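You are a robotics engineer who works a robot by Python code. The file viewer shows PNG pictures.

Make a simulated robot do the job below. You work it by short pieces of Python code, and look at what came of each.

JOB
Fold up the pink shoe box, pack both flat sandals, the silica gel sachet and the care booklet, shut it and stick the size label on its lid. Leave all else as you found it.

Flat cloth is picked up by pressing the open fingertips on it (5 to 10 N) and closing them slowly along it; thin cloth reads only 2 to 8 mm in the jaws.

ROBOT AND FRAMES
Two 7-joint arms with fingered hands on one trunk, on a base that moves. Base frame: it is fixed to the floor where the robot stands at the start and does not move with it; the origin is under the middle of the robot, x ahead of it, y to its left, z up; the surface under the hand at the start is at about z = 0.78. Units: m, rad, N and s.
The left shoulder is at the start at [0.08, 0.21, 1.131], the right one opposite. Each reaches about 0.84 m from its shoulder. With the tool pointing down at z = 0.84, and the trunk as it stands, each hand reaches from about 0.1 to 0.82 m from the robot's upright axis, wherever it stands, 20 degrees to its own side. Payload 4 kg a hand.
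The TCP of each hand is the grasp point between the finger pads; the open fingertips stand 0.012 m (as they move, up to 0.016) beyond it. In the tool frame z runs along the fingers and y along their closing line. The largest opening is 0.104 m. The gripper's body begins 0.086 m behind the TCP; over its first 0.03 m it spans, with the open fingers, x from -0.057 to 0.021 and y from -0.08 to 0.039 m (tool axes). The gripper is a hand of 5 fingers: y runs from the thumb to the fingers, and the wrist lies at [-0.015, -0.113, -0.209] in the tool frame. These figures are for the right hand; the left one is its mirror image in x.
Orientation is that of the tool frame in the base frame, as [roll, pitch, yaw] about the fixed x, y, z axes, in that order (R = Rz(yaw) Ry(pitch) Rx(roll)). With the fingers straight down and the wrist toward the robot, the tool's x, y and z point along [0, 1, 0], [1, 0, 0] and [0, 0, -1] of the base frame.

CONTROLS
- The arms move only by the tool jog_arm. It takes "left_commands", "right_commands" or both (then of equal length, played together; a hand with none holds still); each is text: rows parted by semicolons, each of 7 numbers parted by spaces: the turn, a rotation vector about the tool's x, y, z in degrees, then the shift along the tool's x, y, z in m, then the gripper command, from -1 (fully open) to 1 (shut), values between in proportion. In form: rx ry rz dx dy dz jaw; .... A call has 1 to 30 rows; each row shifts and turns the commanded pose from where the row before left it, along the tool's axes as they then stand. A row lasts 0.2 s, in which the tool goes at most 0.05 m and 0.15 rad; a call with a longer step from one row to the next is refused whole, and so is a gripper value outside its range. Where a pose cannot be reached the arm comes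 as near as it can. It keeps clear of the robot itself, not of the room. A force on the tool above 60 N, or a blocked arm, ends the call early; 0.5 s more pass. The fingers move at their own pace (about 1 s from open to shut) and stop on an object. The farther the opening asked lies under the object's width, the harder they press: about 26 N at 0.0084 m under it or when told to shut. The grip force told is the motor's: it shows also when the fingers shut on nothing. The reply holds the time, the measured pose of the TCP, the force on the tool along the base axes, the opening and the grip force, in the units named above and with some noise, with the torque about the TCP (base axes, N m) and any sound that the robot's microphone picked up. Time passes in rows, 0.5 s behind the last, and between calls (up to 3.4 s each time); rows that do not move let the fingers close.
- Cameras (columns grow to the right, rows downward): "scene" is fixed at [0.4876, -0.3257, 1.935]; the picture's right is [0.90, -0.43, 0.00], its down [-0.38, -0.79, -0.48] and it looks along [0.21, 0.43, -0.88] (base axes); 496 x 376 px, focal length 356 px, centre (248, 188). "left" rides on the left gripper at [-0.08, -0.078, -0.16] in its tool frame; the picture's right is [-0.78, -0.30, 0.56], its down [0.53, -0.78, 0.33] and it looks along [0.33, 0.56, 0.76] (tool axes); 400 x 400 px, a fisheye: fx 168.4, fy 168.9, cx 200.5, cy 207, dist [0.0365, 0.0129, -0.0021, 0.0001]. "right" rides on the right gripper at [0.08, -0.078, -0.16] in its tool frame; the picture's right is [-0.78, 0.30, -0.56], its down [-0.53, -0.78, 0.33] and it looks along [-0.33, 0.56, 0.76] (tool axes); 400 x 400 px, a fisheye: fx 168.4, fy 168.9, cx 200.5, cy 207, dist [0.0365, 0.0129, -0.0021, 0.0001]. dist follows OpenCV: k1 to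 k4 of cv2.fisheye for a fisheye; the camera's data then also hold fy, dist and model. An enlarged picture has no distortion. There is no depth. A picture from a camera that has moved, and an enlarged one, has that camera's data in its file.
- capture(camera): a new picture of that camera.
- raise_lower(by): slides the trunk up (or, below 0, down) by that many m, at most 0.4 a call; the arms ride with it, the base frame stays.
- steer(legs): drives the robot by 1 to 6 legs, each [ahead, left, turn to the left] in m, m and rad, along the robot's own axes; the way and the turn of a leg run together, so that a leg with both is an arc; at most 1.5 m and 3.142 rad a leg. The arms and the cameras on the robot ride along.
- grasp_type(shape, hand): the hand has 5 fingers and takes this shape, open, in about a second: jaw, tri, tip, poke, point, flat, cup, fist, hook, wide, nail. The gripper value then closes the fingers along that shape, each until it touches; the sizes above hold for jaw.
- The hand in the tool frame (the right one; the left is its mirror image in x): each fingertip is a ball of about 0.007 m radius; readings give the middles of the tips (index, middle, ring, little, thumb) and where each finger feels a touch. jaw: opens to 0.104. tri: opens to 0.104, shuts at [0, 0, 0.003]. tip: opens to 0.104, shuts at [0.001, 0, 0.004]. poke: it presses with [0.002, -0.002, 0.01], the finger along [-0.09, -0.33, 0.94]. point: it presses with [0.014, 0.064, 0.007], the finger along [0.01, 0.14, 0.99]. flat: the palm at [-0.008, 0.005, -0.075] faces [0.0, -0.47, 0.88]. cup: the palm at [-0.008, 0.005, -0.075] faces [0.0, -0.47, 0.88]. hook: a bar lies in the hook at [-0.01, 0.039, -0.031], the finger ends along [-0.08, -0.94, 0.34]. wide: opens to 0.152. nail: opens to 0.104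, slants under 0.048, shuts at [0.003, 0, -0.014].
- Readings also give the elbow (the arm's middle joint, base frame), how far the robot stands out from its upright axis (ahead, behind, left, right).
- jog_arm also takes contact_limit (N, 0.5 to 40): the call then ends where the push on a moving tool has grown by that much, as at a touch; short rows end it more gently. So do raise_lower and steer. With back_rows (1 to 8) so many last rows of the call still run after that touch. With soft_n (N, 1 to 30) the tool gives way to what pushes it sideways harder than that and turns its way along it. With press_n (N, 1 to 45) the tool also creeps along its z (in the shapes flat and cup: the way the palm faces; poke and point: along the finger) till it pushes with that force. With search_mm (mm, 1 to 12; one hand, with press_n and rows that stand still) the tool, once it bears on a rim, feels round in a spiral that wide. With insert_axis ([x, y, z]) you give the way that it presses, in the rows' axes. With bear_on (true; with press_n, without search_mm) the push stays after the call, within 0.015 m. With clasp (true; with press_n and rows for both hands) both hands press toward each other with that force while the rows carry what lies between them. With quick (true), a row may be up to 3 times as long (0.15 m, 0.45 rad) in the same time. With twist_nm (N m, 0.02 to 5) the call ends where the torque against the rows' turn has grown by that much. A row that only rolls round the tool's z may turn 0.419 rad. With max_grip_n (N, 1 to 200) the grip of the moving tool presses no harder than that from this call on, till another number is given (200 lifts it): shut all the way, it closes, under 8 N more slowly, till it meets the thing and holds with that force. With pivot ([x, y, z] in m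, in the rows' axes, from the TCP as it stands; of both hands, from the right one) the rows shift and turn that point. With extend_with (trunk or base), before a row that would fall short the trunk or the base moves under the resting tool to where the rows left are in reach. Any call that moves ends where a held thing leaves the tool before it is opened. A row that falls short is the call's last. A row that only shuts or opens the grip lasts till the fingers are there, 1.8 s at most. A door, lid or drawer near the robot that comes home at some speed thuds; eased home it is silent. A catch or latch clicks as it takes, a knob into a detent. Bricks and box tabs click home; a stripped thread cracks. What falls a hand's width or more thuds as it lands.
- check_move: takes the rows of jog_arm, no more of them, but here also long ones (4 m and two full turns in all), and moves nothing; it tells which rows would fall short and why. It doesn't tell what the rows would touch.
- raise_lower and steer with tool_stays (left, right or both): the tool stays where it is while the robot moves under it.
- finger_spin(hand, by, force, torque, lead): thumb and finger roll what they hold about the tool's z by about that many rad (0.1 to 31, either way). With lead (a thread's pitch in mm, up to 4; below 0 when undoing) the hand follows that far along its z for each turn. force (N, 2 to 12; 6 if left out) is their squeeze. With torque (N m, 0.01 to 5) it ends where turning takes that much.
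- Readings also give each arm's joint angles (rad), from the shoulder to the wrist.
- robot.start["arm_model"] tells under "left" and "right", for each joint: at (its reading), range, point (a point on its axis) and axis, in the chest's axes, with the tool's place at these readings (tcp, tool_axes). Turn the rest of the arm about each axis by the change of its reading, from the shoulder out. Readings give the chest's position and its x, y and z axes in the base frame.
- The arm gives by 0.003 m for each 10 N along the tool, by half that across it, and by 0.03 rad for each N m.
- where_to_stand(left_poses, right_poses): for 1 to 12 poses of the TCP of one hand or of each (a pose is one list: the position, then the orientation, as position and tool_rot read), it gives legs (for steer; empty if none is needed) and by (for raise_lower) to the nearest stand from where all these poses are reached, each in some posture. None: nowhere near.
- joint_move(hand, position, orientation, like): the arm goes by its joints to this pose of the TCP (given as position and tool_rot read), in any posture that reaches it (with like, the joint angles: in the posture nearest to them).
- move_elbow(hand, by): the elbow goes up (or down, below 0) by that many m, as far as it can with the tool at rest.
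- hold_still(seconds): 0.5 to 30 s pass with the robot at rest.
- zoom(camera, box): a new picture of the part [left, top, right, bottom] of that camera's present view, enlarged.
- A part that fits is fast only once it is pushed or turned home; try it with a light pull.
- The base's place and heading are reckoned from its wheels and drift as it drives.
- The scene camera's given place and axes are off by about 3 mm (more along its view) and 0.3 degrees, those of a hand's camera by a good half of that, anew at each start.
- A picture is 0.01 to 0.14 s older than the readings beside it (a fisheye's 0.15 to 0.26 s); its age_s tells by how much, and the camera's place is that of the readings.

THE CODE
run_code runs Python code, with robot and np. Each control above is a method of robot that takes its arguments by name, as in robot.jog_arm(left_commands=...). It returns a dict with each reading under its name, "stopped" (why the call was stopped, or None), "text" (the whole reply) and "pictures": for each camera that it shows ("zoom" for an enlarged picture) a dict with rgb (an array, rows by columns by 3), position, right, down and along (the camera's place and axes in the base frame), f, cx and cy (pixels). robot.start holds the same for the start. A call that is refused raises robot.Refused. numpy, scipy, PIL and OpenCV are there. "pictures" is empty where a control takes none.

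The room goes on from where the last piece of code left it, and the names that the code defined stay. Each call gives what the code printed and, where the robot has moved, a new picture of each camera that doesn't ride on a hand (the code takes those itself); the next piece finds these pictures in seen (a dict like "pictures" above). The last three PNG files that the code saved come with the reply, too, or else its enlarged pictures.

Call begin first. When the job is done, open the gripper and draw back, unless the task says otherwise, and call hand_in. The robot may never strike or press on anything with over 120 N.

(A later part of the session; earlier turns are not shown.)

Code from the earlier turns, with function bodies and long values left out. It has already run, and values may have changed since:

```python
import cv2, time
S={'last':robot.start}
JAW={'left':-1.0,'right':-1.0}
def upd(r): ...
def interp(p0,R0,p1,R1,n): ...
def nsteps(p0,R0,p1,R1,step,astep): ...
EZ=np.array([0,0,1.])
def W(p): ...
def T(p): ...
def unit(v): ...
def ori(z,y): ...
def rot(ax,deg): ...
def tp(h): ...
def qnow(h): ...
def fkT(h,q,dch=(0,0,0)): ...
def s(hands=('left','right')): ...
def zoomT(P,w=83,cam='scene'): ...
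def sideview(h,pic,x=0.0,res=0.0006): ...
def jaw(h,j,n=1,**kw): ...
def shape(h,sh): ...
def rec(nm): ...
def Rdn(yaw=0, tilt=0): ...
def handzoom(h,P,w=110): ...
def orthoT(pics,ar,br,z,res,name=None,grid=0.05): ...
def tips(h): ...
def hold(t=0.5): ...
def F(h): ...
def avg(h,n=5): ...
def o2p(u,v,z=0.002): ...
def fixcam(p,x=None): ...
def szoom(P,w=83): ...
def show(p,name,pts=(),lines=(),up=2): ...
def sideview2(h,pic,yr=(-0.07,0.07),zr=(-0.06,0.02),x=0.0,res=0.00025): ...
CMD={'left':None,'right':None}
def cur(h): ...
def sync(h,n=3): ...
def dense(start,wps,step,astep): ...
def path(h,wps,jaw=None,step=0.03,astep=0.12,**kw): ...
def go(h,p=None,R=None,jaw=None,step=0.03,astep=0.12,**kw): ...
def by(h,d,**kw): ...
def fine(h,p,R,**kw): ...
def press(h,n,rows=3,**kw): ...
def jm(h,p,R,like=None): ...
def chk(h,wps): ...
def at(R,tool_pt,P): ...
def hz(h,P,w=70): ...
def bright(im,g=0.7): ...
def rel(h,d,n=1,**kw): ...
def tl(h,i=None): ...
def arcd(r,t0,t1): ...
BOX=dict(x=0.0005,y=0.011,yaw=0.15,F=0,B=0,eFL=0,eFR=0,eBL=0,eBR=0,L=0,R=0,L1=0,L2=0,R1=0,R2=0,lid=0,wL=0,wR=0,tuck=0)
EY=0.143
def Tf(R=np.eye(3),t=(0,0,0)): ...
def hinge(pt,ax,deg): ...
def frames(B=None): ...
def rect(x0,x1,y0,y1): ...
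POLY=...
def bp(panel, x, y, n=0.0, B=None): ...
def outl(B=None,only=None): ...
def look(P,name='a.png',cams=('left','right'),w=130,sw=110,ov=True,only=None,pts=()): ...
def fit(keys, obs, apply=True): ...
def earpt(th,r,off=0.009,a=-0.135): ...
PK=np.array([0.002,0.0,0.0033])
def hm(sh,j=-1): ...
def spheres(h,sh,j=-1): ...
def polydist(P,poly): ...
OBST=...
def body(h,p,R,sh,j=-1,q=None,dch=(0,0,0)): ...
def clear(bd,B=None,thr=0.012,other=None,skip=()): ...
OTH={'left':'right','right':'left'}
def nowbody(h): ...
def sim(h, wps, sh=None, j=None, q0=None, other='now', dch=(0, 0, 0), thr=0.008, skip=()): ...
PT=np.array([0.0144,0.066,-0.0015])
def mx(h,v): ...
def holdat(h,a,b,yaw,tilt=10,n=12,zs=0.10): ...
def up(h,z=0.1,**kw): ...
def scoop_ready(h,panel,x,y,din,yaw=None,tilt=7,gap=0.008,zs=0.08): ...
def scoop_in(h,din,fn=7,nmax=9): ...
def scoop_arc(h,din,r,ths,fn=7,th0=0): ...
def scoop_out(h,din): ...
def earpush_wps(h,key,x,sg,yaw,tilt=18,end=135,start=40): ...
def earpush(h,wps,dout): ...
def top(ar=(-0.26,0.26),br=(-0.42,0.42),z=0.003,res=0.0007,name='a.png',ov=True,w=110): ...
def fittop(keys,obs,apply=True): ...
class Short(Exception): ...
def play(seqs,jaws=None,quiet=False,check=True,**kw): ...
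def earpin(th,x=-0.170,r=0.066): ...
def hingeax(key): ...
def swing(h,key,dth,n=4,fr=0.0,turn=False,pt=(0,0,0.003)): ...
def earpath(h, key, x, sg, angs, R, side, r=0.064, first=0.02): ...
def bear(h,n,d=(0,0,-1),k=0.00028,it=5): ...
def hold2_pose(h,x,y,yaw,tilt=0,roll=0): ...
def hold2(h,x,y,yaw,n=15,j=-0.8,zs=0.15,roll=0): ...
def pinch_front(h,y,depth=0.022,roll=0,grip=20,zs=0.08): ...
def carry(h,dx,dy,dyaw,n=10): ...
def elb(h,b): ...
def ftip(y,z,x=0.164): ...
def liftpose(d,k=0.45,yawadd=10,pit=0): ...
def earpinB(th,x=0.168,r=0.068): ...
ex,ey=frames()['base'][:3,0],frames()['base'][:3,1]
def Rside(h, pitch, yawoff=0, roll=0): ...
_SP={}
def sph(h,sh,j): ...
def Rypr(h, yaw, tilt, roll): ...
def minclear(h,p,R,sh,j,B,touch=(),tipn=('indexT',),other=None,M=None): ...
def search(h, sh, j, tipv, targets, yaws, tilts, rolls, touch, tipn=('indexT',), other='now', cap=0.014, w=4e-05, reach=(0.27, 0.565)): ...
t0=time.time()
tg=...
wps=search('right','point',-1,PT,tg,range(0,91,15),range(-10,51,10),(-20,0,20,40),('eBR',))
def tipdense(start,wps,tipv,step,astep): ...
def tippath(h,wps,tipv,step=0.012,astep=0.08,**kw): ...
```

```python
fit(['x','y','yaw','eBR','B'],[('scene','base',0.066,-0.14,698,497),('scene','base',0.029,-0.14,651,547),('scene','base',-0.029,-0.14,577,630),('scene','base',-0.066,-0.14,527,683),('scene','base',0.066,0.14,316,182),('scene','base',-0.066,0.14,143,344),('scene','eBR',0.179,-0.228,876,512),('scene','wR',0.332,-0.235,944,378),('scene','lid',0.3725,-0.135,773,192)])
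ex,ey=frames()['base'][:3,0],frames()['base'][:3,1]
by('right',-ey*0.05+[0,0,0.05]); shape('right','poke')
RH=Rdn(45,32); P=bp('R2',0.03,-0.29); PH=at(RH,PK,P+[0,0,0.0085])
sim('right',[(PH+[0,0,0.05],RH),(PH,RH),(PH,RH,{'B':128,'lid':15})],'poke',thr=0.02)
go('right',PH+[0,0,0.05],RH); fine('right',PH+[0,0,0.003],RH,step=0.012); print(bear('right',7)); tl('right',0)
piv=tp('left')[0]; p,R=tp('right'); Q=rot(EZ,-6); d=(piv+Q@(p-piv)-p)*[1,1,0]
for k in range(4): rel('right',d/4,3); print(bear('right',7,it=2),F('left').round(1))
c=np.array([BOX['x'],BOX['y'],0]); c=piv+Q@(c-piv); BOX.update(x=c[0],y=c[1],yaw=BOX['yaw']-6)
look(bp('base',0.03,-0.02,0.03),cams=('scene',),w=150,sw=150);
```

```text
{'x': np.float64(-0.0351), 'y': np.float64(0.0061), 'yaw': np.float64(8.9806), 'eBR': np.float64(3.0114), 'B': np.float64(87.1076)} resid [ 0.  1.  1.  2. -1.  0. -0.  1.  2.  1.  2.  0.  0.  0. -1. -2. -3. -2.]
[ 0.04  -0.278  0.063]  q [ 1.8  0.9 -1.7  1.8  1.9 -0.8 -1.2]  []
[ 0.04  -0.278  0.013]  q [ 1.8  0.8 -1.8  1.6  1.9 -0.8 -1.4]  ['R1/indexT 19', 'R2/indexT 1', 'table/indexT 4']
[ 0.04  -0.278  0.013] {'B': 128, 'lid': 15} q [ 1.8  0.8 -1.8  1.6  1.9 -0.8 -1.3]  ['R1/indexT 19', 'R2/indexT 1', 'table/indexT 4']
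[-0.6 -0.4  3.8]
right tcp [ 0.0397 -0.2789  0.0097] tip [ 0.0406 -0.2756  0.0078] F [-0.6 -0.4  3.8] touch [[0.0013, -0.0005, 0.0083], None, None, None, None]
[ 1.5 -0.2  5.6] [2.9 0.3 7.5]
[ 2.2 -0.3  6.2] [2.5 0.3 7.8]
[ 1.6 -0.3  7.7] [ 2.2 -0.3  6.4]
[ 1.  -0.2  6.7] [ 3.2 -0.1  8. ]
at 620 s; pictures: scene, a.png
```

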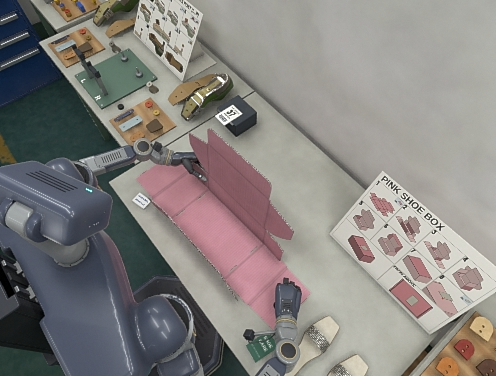

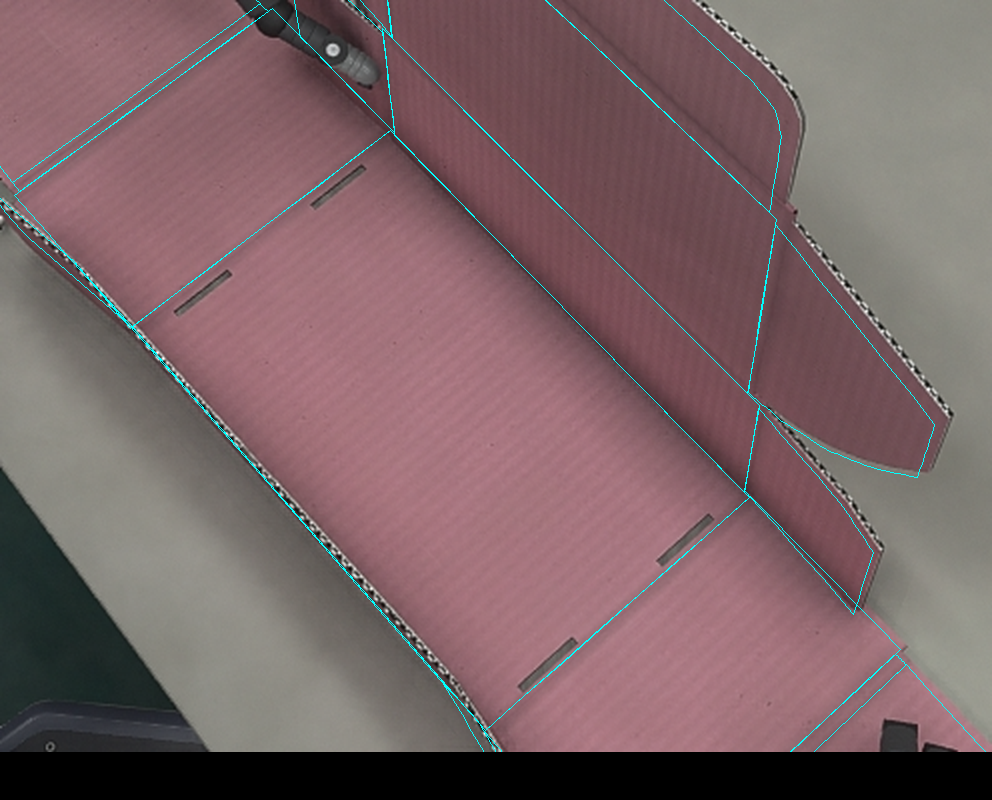

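```python
fit(['x','y','yaw','B'],[('scene','base',0.066,-0.14,712,517),('scene','base',0.029,-0.14,659,564),('scene','base',-0.029,-0.14,575,640),('scene','base',-0.066,-0.14,521,689),('scene','base',0.066,0.14,364,167),('scene','base',-0.066,0.14,176,314),('scene','wR',0.332,-0.235,951,412),('scene','lid',0.3725,-0.135,796,211)])
ex,ey=frames()['base'][:3,0],frames()['base'][:3,1]
def hold3(h,P,yaw,n=20,zs=0.06,j=-1.0,pre=True):
    R=Rdn(yaw,0); P=np.array(P)*[1,1,0]+[0,0,0.0135]
    if pre: go(h,P+[0,0,zs],R)
    if S['last'][h+'_shape']!='tip': shape(h,'tip')
    go(h,P+[0,0,0.025],R,jaw=j); fine(h,P+[0,0,0.004],R,step=0.012)
    for k in range(3):
        press(h,n,rows=5,bear_on=True)
        if F(h)[2]>0.75*n: break
    print(h,'hold',tp(h)[0],F(h).round(1),S['last'].get(h+'_touch'),np.array(S['last'][h+'_fingertips'])[[0,4]].ravel())
up('right',0.04)
hold3('right',bp('R2',0.0,-0.314),BOX['yaw']+42)
jaw('left',0.0); 
p,R=tp('left'); CMD['left']=None; path('left',[(p+ey*0.10+ex*0.012+[0,0,0.03],R)],step=0.012); hold(1)
BOX['B']=60; look(bp('base',0.1,0,0.1),cams=('scene','right'),w=170,sw=170);
```

```text
{'x': np.float64(-0.0515), 'y': np.float64(0.0119), 'yaw': np.float64(3.7039), 'B': np.float64(85.6931)} resid [-0.  0.  1.  0.  0.  0. -1.  1.  1.  0.  1.  1.  1.  1. -3. -3.]
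Traceback (most recent call last):
  File "code80", line 6, in hold3
    if pre: go(h,P+[0,0,zs],R)
            ~~^^^^^^^^^^^^^^^^
  File "code19", line 39, in go
    def go(h,p=None,R=None,jaw=None,step=0.03,astep=0.12,**kw): return path(h,[(p,R)],jaw,step,astep,**kw)
                                                                       ~~~~^^^^^^^^^^^^^^^^^^^^^^^^^^^^^^^
  File "code19", line 38, in path
    return play({h:dense(cur(h),wps,step,astep)},**kw)
  File "code34", line 9, in play
    if 'fall short' in t: raise Short(t.split('\n')[0][:400])
                          ^^^^^^^^^^^^^^^^^^^^^^^^^^^^^^^^^^^
Short: right hand would fall short: row 5 (row 5: the arm would meet the robot's body; short by 0.009 m and 0.105 rad; another posture of the arm reaches the last pose; with extend_with the robot looks for a place from which the rows are in reach)
at 621 s; pictures: scene
```

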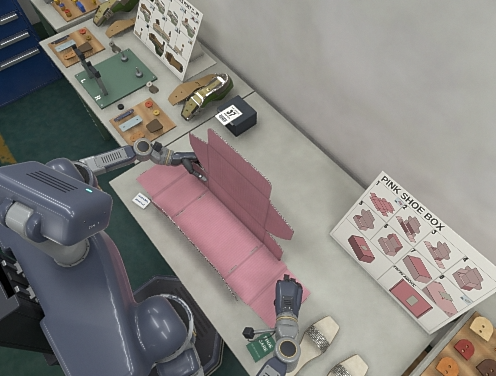

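```python
r=upd(robot.raise_lower(by=0.07,tool_stays='both')); print(r['stopped']); CMD.update(left=None,right=None)
r=upd(robot.steer(legs=[[-0.03,0.03,0]],tool_stays='both')); print(r['stopped'],T(r['chest position'])); s()
hold3('right',bp('R2',0.0,-0.314),BOX['yaw']+45)
look(bp('base',0.03,-0.1,0.03),cams=('scene','right'),w=170,sw=170);
```

```text
None
None [-0.4376  0.0007  0.4252]
t 624.1 stopped: None {}
  left p [0.0334 0.1697 0.0682] z [ 0.05 -0.9  -0.42] y [1.   0.05 0.  ] F [1.4 1.4 7.6] gap 0.0 gf 25.0 q [ 1.57  0.73 -1.86  1.47  2.07 -0.65 -0.26] {'left_touch': [[-0.0066, 0.0022, 0.003], [0.0099, -0.0001, 0.0037], [0.0261, -0.0026, -0.0007], [0.0425, -0.0033, -0.0117], [-0.0006, -0.0019, 0.0033]]}
  right p [-0.005  -0.2742  0.0475] z [ 0.37  0.38 -0.85] y [0.6  0.6  0.53] F [0.  0.9 0.3] gap 0.0 gf 0.1 q [ 1.75  1.   -2.01  1.53  2.43 -0.7  -1.75] {}
right hold [-0.029  -0.2989  0.011 ] [-1.3 -1.7 20.5] [[0.0018, 0.0615, 0.0064], None, None, None, [0.0009, -0.0628, 0.0067]] [ 0.0001  0.0593  0.0019 -0.0004 -0.0608  0.0017]
at 638 s; pictures: scene, a.png
```

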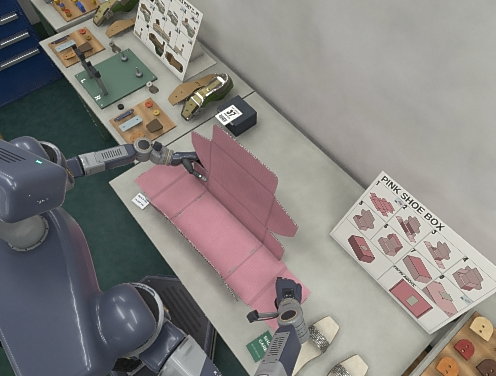

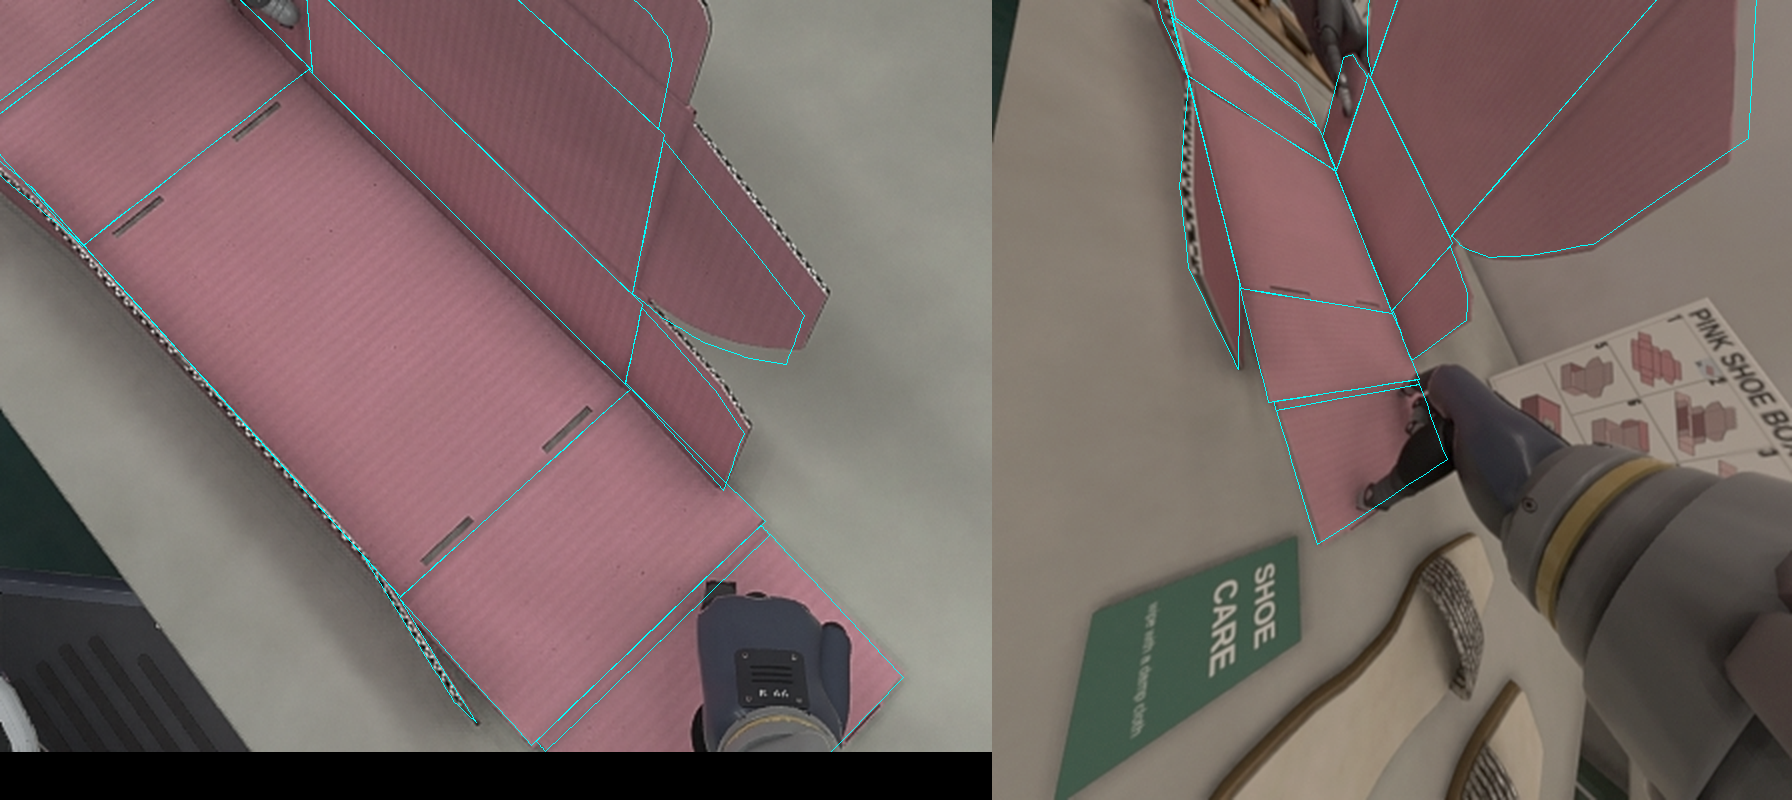

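```python
jaw('left',-0.3); 
p,R=tp('left'); CMD['left']=None; path('left',[(p+ey*0.10+ex*0.012+[0,0,0.02],R)],step=0.012); hold(1); print(F('left').round(1))
BOX['B']=60; look(bp('base',0.15,0,0.1),cams=('scene','right'),w=170,sw=170);
```

```text
[ 0.9  0.6 -0.2]
at 648 s; pictures: scene, a.png
```

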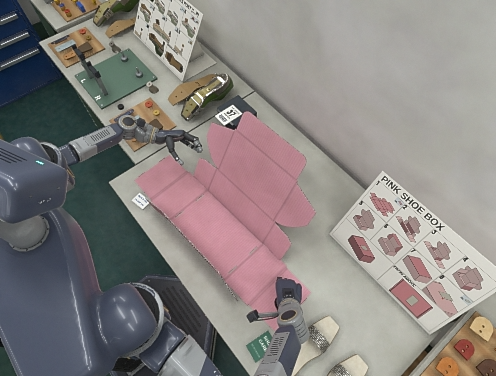

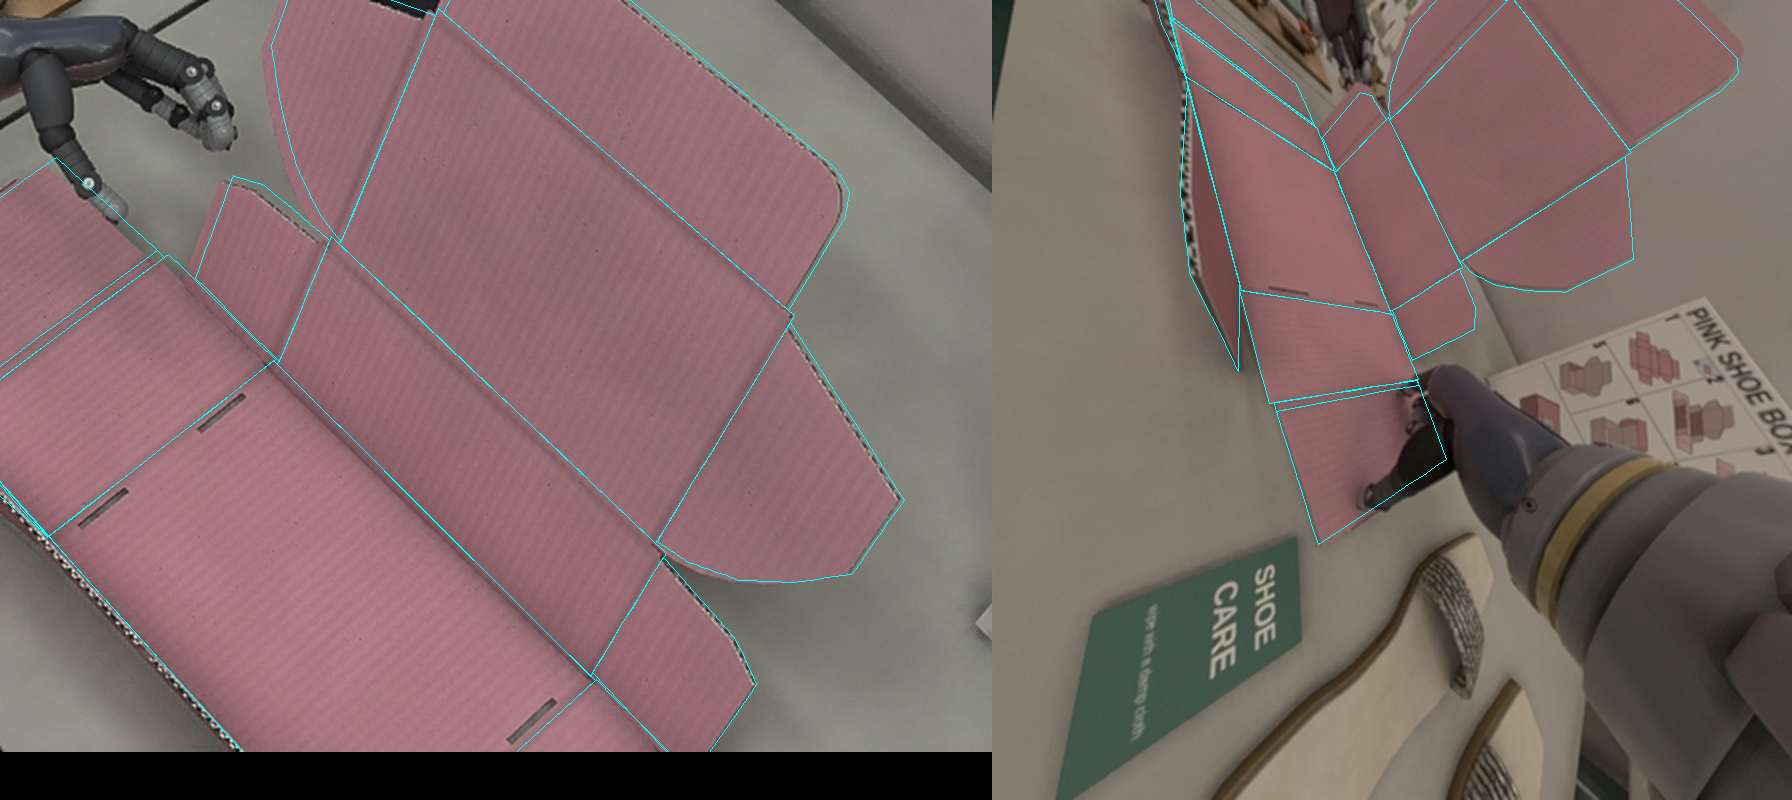

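```python
BOX.update(B=60.5,eBL=3,eBR=2)
PTl=mx('left',PT)
tg=[(bp('tuck',0.392,0.16,-0.03,dict(BOX,B=60.5)),{'B':60.5}),(bp('tuck',0.392,0.105,-0.025,dict(BOX,B=60.5)),{'B':60.5})]+[(bp('tuck',0.392,0.105,-0.0087,dict(BOX,B=a,lid=l)),{'B':a,'lid':l}) for a,l in[(62,0),(75,3),(90,5),(105,6),(115,7),(124,8)]]
wps=search('left','point',-1,PTl,tg,range(-135,-14,15),range(-10,81,15),(-30,0,30,60,90),('tuck',),cap=0.016,w=0.00003)
sim('left',wps,'point'); print(chk('left',[w[:2] for w in wps]))
```

```text
{'B': 60.5} (-15, -10, 60) 23 wL/littleM
{'B': 60.5} (-30, -10, 60) 3 tuck/thumbT
{'B': 62, 'lid': 0} (-30, -10, 60) 6 tuck/indexM
{'B': 75, 'lid': 3} (-45, 5, 60) 9 tuck/thumbT
{'B': 90, 'lid': 5} (-60, -10, 60) 13 lid/indexT
{'B': 105, 'lid': 6} (-60, -10, 60) 13 lid/indexT
{'B': 115, 'lid': 7} (-60, -10, 60) 13 lid/indexT
{'B': 124, 'lid': 8} (-60, -10, 60) 13 lid/indexT
[0.139 0.212 0.248] {'B': 60.5} q [ 0.9  1.2 -1.1  1.   1.9 -1.3  0.1]  []
[0.146 0.172 0.251] {'B': 60.5} q [ 0.6  1.2 -1.   0.7  2.  -1.5 -0.1]  ['tuck/thumbT -1']
[0.125 0.171 0.263] {'B': 62, 'lid': 0} q [ 0.7  1.2 -1.   0.8  1.9 -1.5  0. ]  ['tuck/indexT 0']
[0.066 0.177 0.275] {'B': 75, 'lid': 3} q [ 0.7  1.1 -0.9  0.9  2.  -1.7 -0.3]  ['tuck/indexT 0']
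[-0.006  0.183  0.302] {'B': 90, 'lid': 5} q [ 0.8  1.3 -1.1  1.1  2.2 -1.9 -0.1]  ['tuck/indexT 0']
[-0.087  0.178  0.289] {'B': 105, 'lid': 6} q [ 1.   1.2 -1.3  1.5  2.2 -1.8 -0. ]  ['tuck/indexT 0']
[-0.138  0.175  0.267] {'B': 115, 'lid': 7} q [ 1.2  1.1 -1.4  1.7  2.2 -1.7 -0. ]  ['tuck/indexT 0']
[-0.181  0.172  0.24 ] {'B': 124, 'lid': 8} q [ 1.4  1.1 -1.5  1.8  2.2 -1.7 -0. ]  ['tuck/indexT 0']
every row is in reach
at 651 s; pictures: scene
```

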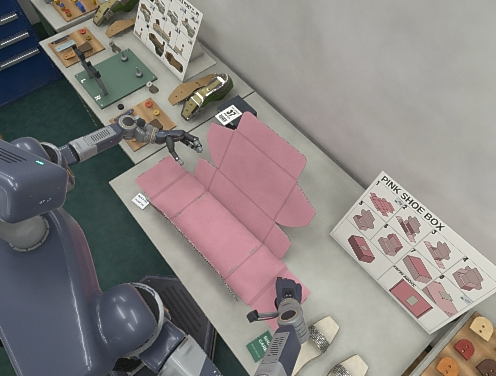

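```python
R0=Rypr('left',-35,-10,60)
w0=[(at(R0,PTl,bp('tuck',0.392,0.17,-0.015)),R0),(at(R0,PTl,bp('tuck',0.392,0.111,-0.015)),R0)]
wps2=w0+wps[2:]
sim('left',[([0.0,0.33,0.22],Rypr('left',-35,0,60))]+wps2[:3],'point')
path('left',[(tp('left')[0]+[-0.03,0.04,0.04],None),([0.0,0.33,0.22],Rypr('left',-35,0,60))]); shape('left','point')
path('left',w0[:1]); fine('left',*w0[0]); tippath('left',w0[1:],PTl,step=0.008); print(F('left').round(1))
for w in wps[2:6]:
    tippath('left',[w],PTl,step=0.012); print(w[2],F('left').round(1),F('right').round(1))
BOX.update(B=105,lid=5); look(bp('base',0.05,0,0.12),cams=('scene','right'),w=170,sw=170);
```

```text
[0.   0.33 0.22]  q [ 1.2  1.1 -1.2  0.9  2.2 -1.8 -0.4]  []
[0.137 0.241 0.256]  q [ 0.6  1.4 -1.   0.3  2.  -1.8 -0.3]  []
[0.141 0.182 0.256]  q [ 0.5  1.3 -1.   0.5  2.  -1.7 -0.2]  ['tuck/indexT 6']
[0.125 0.171 0.263] {'B': 62, 'lid': 0} q [ 0.7  1.2 -1.   0.8  1.9 -1.6  0. ]  ['tuck/indexT 0']
[0.  0.4 0.6]
{'B': 62, 'lid': 0} [ 0.2  0.7 -0.4] [ 0.3 -0.5 20. ]
{'B': 75, 'lid': 3} [ 0.7 -0.1 -1. ] [ 0.8 -0.5 19.4]
{'B': 90, 'lid': 5} [ 0.   0.  -0.9] [-0.1 -1.4 20.8]
{'B': 105, 'lid': 6} [ 0.7 -0.3 -0.6] [ 0.7 -1.  21. ]
at 678 s; pictures: scene, a.png
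```

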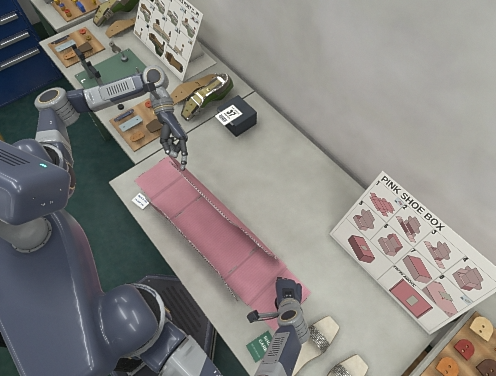

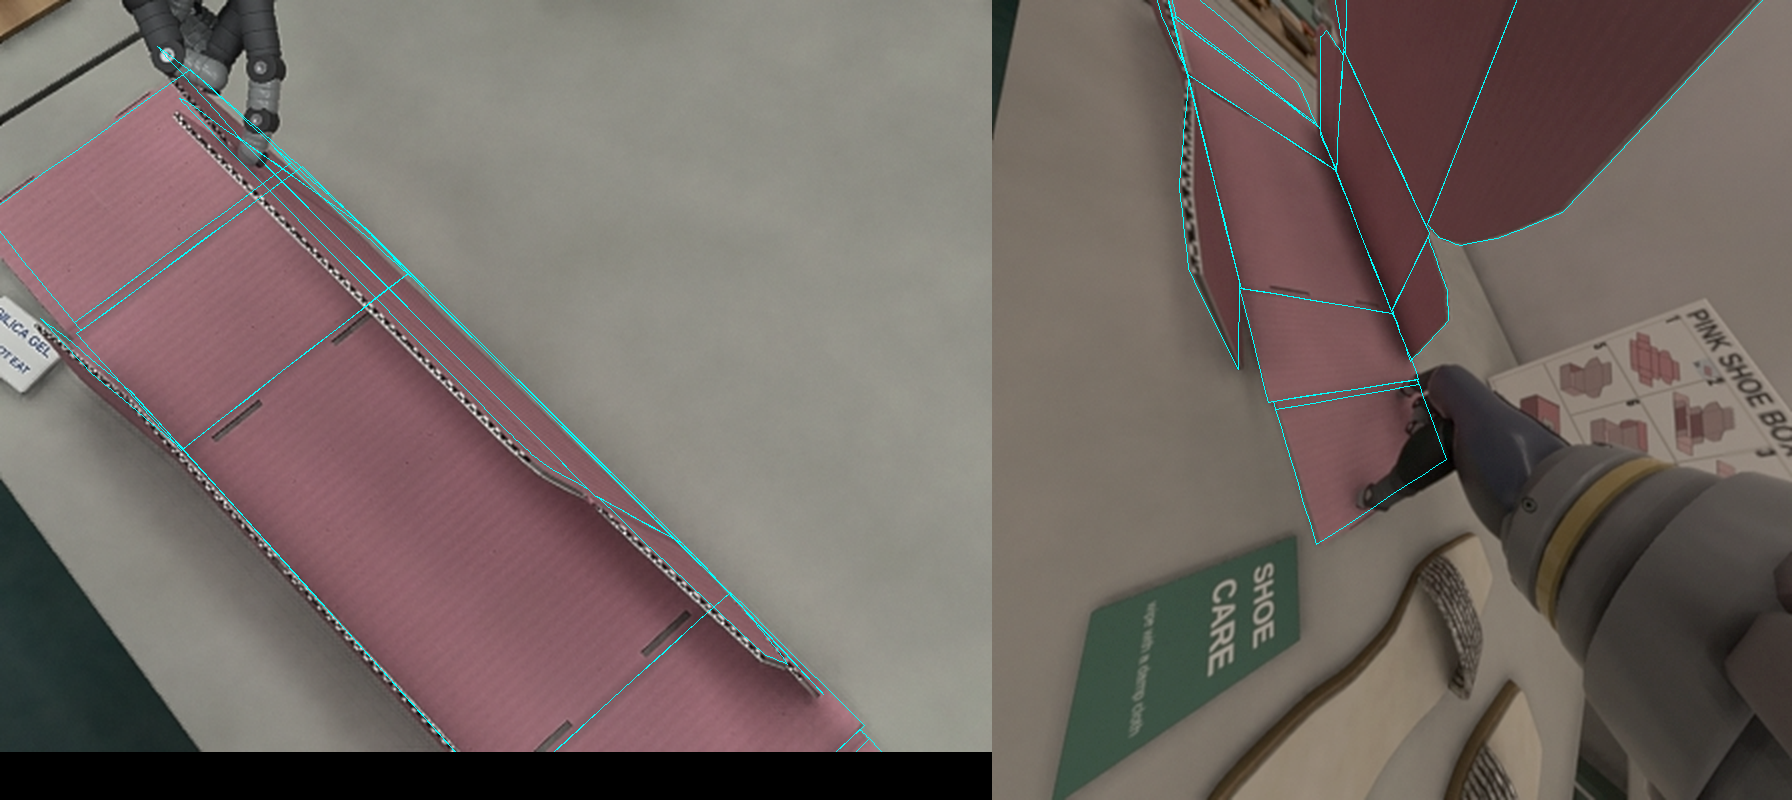

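```python
for w in wps[6:]:
    tippath('left',[w],PTl,step=0.012); print(w[2],F('left').round(1),F('right').round(1))
BOX.update(B=124,lid=8); look(bp('base',0.05,0,0.12),'b.png',cams=('scene','right'),w=170,sw=170)
tippath('left',[wps[6],wps[5],wps[4],wps[3]],PTl,step=0.015); hold(2)
BOX.update(B=92,lid=0); look(bp('base',0.05,0,0.12),cams=('scene','right'),w=170,sw=170);
```

```text
{'B': 115, 'lid': 7} [-0.3  0.4  0. ] [ 0.9 -1.2 20.4]
{'B': 124, 'lid': 8} [ 1.  -0.1 -0.6] [ 0.2 -0.5 19.9]
at 695 s; pictures: scene, b.png, a.png
```

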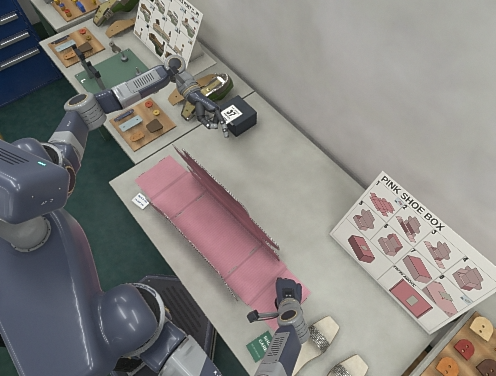

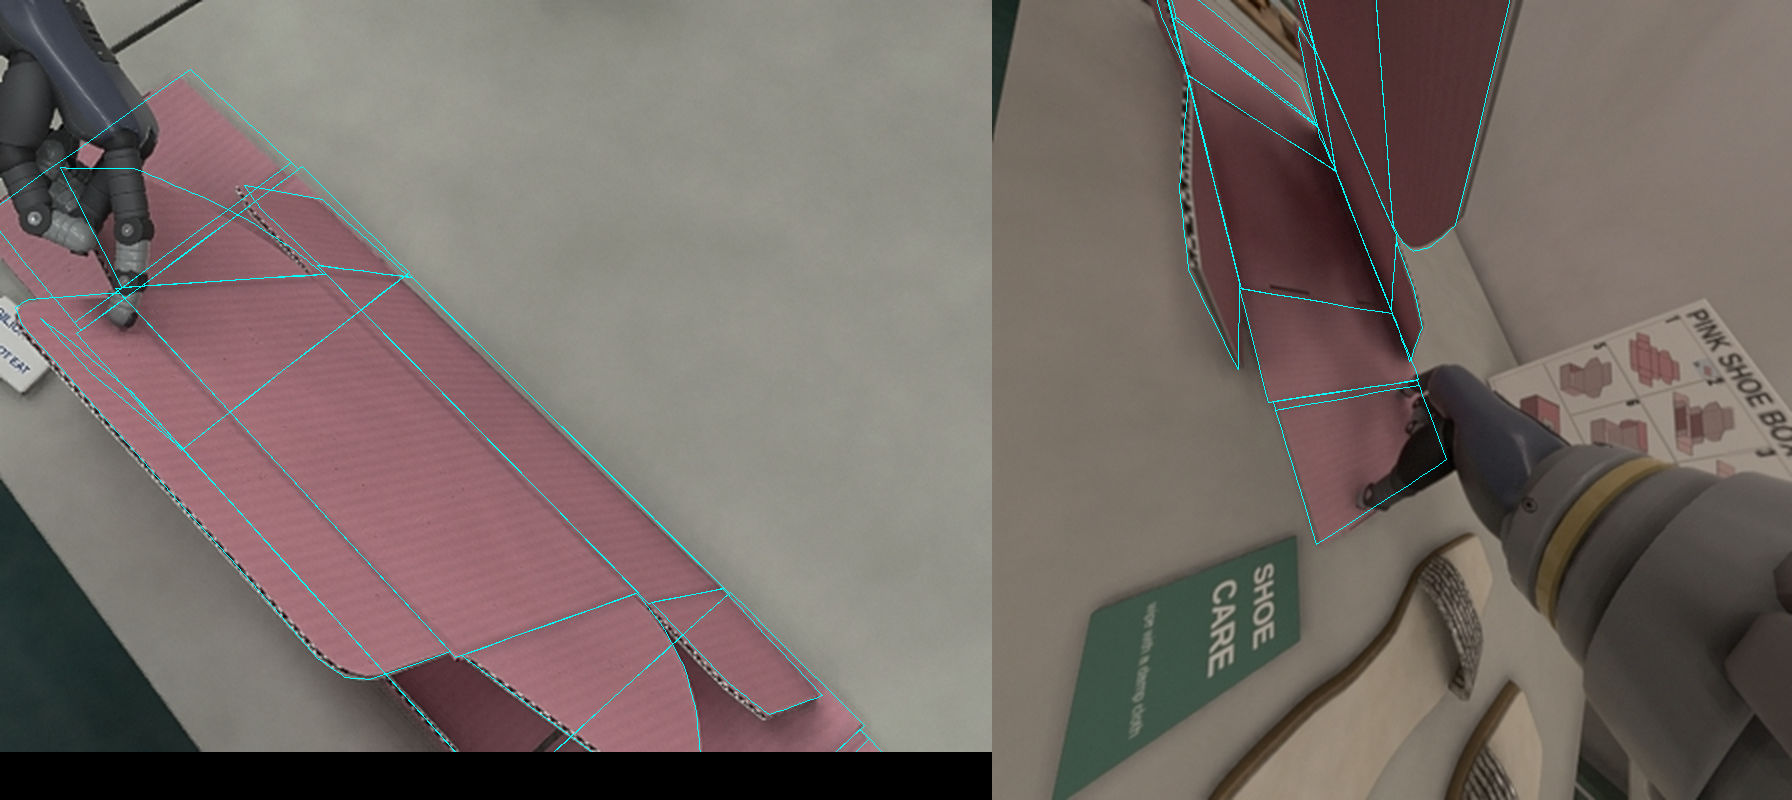

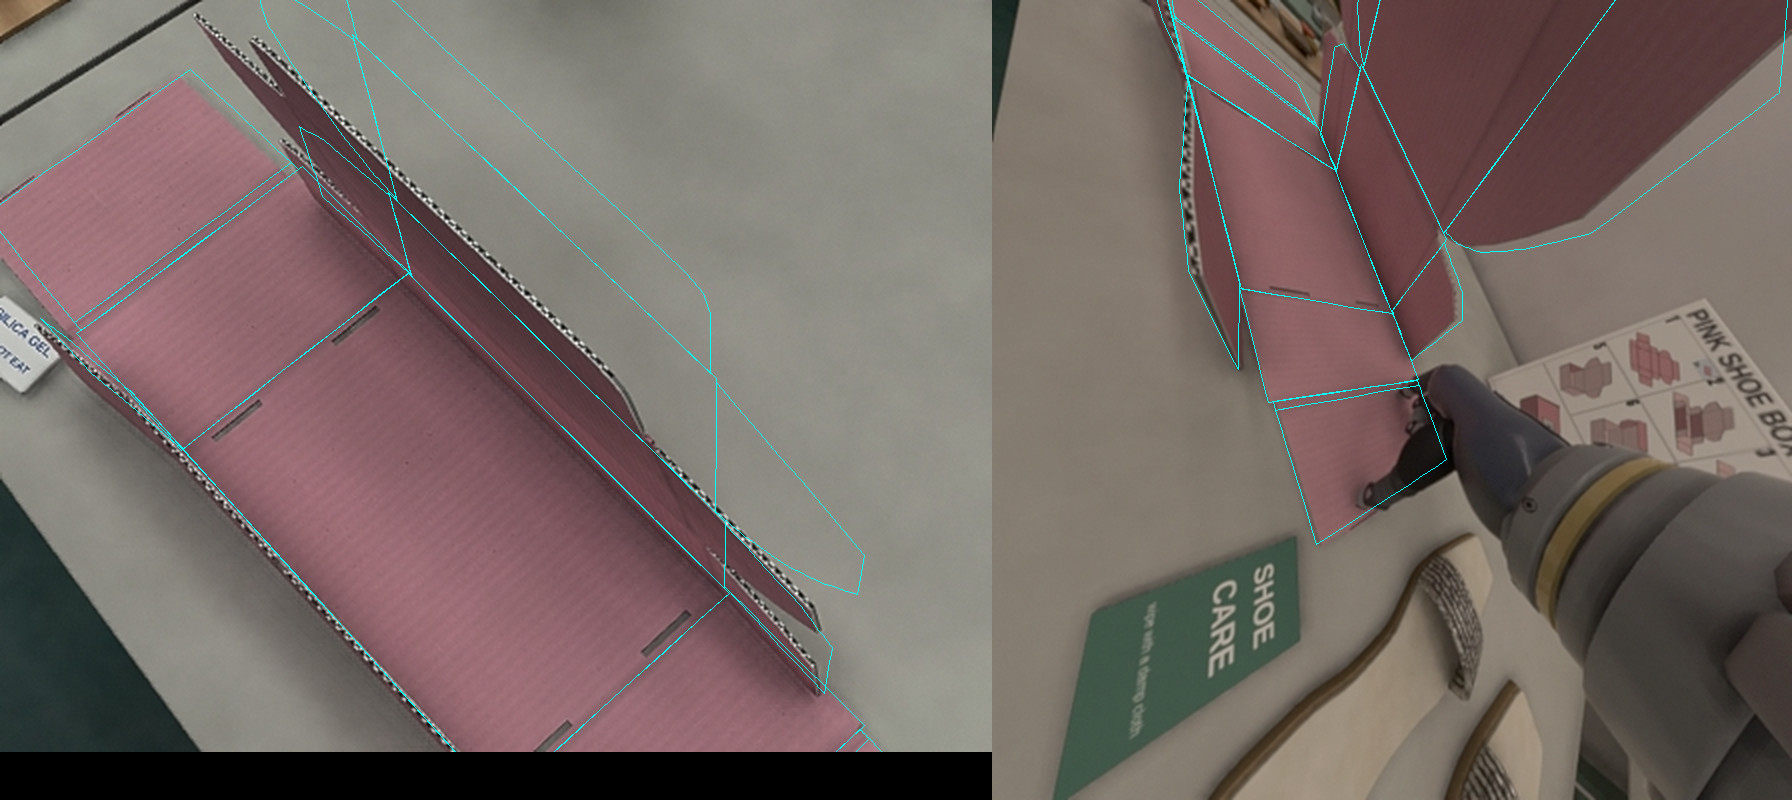

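```python
fit(['B','lid'],[('scene','wR',0.332,-0.235,819,613),('scene','lid',0.3725,-0.135,646,438),('scene','eBR',0.179,-0.228,817,675),('scene','wL',0.332,0.235,196,16),('scene','B',0.1985,-0.143,712,552),('right','B',0.1985,-0.143,1438,232)])
B0,l0=BOX['B'],BOX['lid']
tg=[(bp('tuck',0.40,0.165,0.025),{}),(bp('tuck',0.40,0.108,0.02),{})]+[(bp('tuck',0.40,0.108,0.0087,dict(BOX,B=a,lid=l)),{'B':a,'lid':l}) for a,l in[(B0-2,l0),(90,0),(80,-3)]]
wps=search('left','point',-1,PTl,tg,range(-105,-14,15),range(-10,81,15),(-30,0,30,60),('tuck',),cap=0.016,w=0.00003)
p,R=cur('left'); pre=[(p+ey*0.075,R),(wps[0][0]+ey*0.03+[0,0,0.02],wps[0][1])]
sim('left',pre+wps,'point'); print(chk('left',pre+[w[:2] for w in wps]))
```

```text
{'B': np.float64(101.2754), 'lid': np.float64(-0.8037)} resid [-11.  -3.   4.   2.  -4.  -9.   0.  -7. -10.  -7.  -3.   3.]
{} (-45, 80, -30) 39 wL/indexT
{} (-45, 80, -30) 26 lid/indexT
{'B': np.float64(99.2754), 'lid': np.float64(-0.8037)} (-45, 80, -30) 20 lid/indexT
{'B': 90, 'lid': 0} (-45, 80, -30) 20 lid/indexT
{'B': 80, 'lid': -3} (-45, 80, -30) 17 wL/middleM
[0.061 0.252 0.275]  q [ 0.8  1.2 -1.1  0.8  2.2 -1.8 -0.4]  []
[-0.06   0.229  0.258]  q [ 1.2 -0.5 -0.2  2.   2.  -1.4 -1.9]  []
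[-0.058  0.199  0.238] {} q [ 1.1 -0.6 -0.2  2.   2.  -1.4 -2. ]  []
[-0.049  0.142  0.239] {} q [ 1.  -0.8 -0.4  2.   2.  -1.3 -2.2]  []
[-0.028  0.143  0.243] {'B': np.float64(99.2754), 'lid': np.float64(-0.8037)} q [ 1.1 -0.7 -0.4  2.   2.  -1.2 -2.2]  ['tuck/indexT 0']
[0.019 0.146 0.248] {'B': 90, 'lid': 0} q [ 1.1 -0.5 -0.6  1.9  1.9 -1.  -2.1]  ['tuck/indexT 0']
[0.084 0.151 0.243] {'B': 80, 'lid': -3} q [ 1.3 -0.3 -0.9  1.8  2.  -0.8 -2.2]  ['tuck/indexT 0']
every row is in reach
at 698 s; pictures: scene
```

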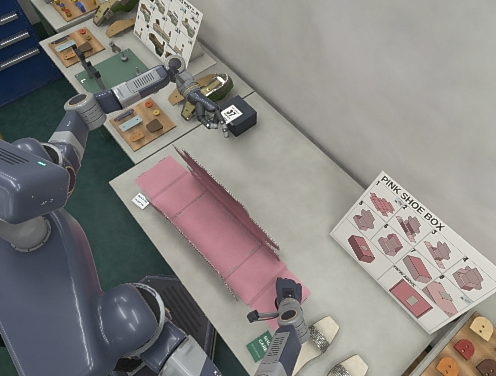

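```python
def safe(h,wps,sh=None,j=None,tipv=None,start=None,other='now',pr=True):
    sh=sh or S['last'][h+'_shape']; j=JAW[h] if j is None else j; prev=start or cur(h); ob=nowbody(OTH[h]) if isinstance(other,str) else other; out=[]
    M=frames()
    for w in wps:
        w=(prev[0] if w[0] is None else np.array(w[0],float), prev[1] if w[1] is None else w[1])
        ps=tipdense(prev,[w],np.zeros(3) if tipv is None else tipv,0.012,0.08); m=min(minclear(h,p,R,sh,j,BOX,(),(),ob,M) for p,R in ps); out.append(m); prev=w
    if pr: print('clear:',['%.0f %s'%(m[0]*1000,m[1]) for m in out])
    return min(m[0] for m in out)
def route(h,wps,minc=0.006,**kw):
    m=safe(h,wps,j=kw.get('jaw'))
    if m<minc: raise Short('too close')
    return path(h,[w[:2] for w in wps],**kw)
BOX.update(B=100.5,lid=1.5)
RQ=Rdn(-45,35); 
def lp(a,l,off): return (at(RQ,PTl,bp('tuck',0.40,0.095,off,dict(BOX,B=a,lid=l))),RQ,{'B':a,'lid':l})
w=[lp(100.5,1.5,0.03),lp(99,1,0.0087),lp(90,0,0.0087),lp(80,-3,0.0087)]
pre=[(p+ey*0.12,R),([-0.1,0.33,0.30],Rdn(-40,20)),([-0.14,0.2,0.28],RQ),w[0]]
sim('left',w,'point'); safe('left',pre); print(chk('left',[x[:2] for x in pre+w]))
```

```text
[-0.087  0.154  0.26 ] {'B': 100.5, 'lid': 1.5} q [ 1.5  0.1 -0.9  2.4  1.3 -1.7 -0.7]  []
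[-0.056  0.156  0.267] {'B': 99, 'lid': 1} q [ 1.4  0.2 -0.9  2.3  1.3 -1.5 -0.6]  ['tuck/indexT 0']
[-0.004  0.16   0.273] {'B': 90, 'lid': 0} q [ 1.2  0.4 -0.9  2.2  1.3 -1.4 -0.5]  ['tuck/indexT 0']
[0.06  0.164 0.268] {'B': 80, 'lid': -3} q [ 1.   0.6 -0.8  1.9  1.3 -1.2 -0.6]  ['tuck/indexT 0']
clear: ['109 wL/middleM', '71 wL/indexT', '65 tuck/indexT', '22 tuck/indexT']
every row is in reach
at 700 s; pictures: scene
```

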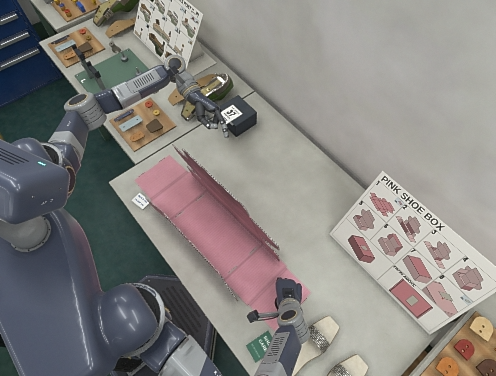

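```python
route('left',pre); path('left',[x[:2] for x in w[1:]],step=0.012); print(F('left').round(1))
path('left',[lp(100,1,0.02)[:2]],step=0.015); hold(1)
BOX.update(B=89,lid=0); look(bp('base',0.05,0,0.12),cams=('scene','right'),w=170,sw=170);
```

```text
clear: ['109 wL/middleM', '71 wL/indexT', '65 tuck/indexT', '22 tuck/indexT']
[-0.2 -1.2  0.2]
at 718 s; pictures: scene, a.png
```

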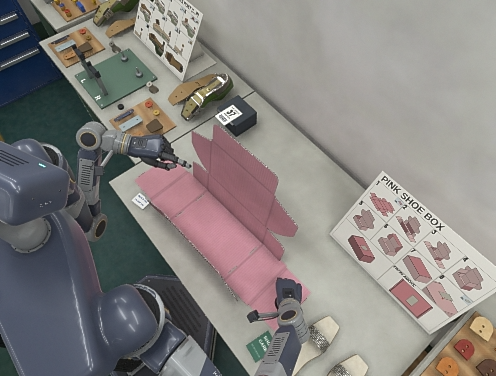

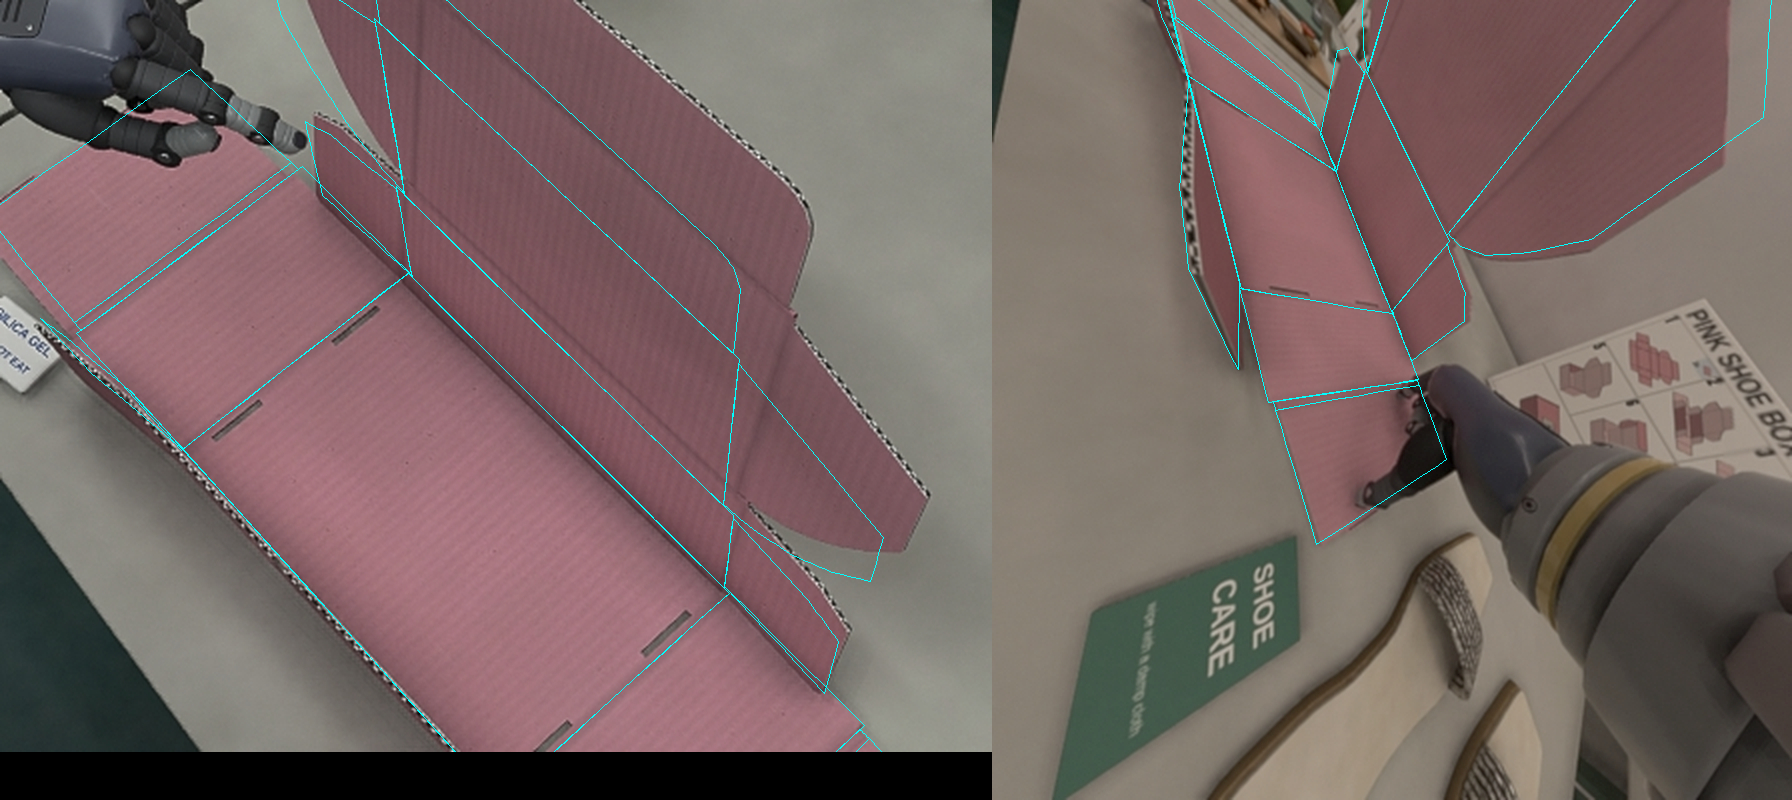

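```python
fit(['x','y','yaw','B','lid'],[('scene','base',0.066,-0.14,689,612),('scene','base',0.029,-0.14,643,654),('scene','base',0.066,0.14,377,307),('scene','base',0.029,0.14,333,343),('scene','base',-0.029,0.14,260,402),('scene','base',-0.066,0.14,213,439),('scene','wR',0.332,-0.235,929,494),('scene','lid',0.3725,-0.135,795,315),('scene','eBR',0.179,-0.228,851,628),('scene','B',0.1985,-0.143,750,506)])
ex,ey=frames()['base'][:3,0],frames()['base'][:3,1]
def ear_targets(key,sg,sx,angs,xs,r=0.068,wall=None,entry=True):
    wk=key[1]; B=dict(BOX); tg=[]
    if entry:
        tg.append((bp(key,sx*xs[0],sg*(EY+0.115),-0.025,dict(B,**{key:angs[0]})),{key:angs[0]}))
        tg.append((bp(key,sx*xs[0],sg*(EY+r),-0.02,dict(B,**{key:angs[0]})),{key:angs[0]}))
    for a,x in zip(angs[1:],xs[1:]):
        ch={key:a}; 
        if wall: ch[wk]=wall
        tg.append((bp(key,sx*x,sg*(EY+r),-0.0087,dict(B,**ch)),ch))
    return tg
tg=ear_targets('eBL',1,1,[2,8,30,55,80,105,120,136],[0.15,0.15,0.15,0.155,0.16,0.165,0.168,0.168],wall=86)
wpsB=search('left','point',-1,PTl,tg,range(-135,-14,15),range(-10,61,14),(-30,0,30,60),('eBL',),cap=0.014,w=0.00003)
sim('left',wpsB,'point')
```

```text
{'x': np.float64(-0.0556), 'y': np.float64(0.0112), 'yaw': np.float64(4.402), 'B': np.float64(81.5853), 'lid': np.float64(-1.2565)} resid [-0.  1. -0.  2.  2.  1.  1.  1.  1.  0.  1.  1. -0.  0. -1. -2. -0.  1. -2. -4.]
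{'eBL': 2} (-30, -10, 60) 16 nbL/palm
{'eBL': 2} (-30, -10, 60) 13 eBL/thumbT
{'eBL': 8, 'B': 86} (-30, -10, 60) 14 eBL/thumbT
{'eBL': 30, 'B': 86} (-30, -10, 60) 18 eBL/indexM
{'eBL': 55, 'B': 86} (-30, -10, 60) 21 eBL/indexM
{'eBL': 80, 'B': 86} (-30, -10, 60) 20 eBL/indexM
{'eBL': 105, 'B': 86} (-30, -10, 60) 16 eBL/indexM
{'eBL': 120, 'B': 86} (-15, 4, 60) 18 eBL/indexM
{'eBL': 136, 'B': 86} (-15, 4, 60) 15 eBL/indexM
[-0.012  0.317  0.057] {'eBL': 2} q [ 1.1  0.8 -1.   0.7  1.7 -1.7 -0.6]  []
[-0.012  0.27   0.057] {'eBL': 2} q [ 1.1  0.8 -1.   0.9  1.7 -1.7 -0.4]  []
[-0.035  0.268  0.06 ] {'eBL': 8, 'B': 86} q [ 1.2  0.7 -1.1  1.   1.7 -1.7 -0.4]  ['eBL/indexT 0']
[-0.06   0.261  0.062] {'eBL': 30, 'B': 86} q [ 1.3  0.7 -1.2  1.1  1.7 -1.7 -0.4]  ['eBL/indexT 0']
[-0.082  0.242  0.069] {'eBL': 55, 'B': 86} q [ 1.5  0.6 -1.3  1.3  1.7 -1.7 -0.3]  ['eBL/indexT 0']
[-0.094  0.215  0.075] {'eBL': 80, 'B': 86} q [ 1.5  0.6 -1.4  1.4  1.6 -1.6 -0.2]  ['eBL/indexT 0']
[-0.094  0.185  0.08 ] {'eBL': 105, 'B': 86} q [ 1.6  0.6 -1.5  1.5  1.6 -1.6 -0.2]  ['eBL/indexT 0']
[-0.094  0.152  0.066] {'eBL': 120, 'B': 86} q [ 1.8  0.9 -2.1  1.7  2.2 -0.8 -0.6]  ['eBL/indexT 0']
[-0.083  0.137  0.066] {'eBL': 136, 'B': 86} q [ 1.8  0.9 -2.1  1.7  2.1 -0.8 -0.5]  ['eBL/indexT 0']
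at 718 s; pictures: none, as the robot has not moved
```

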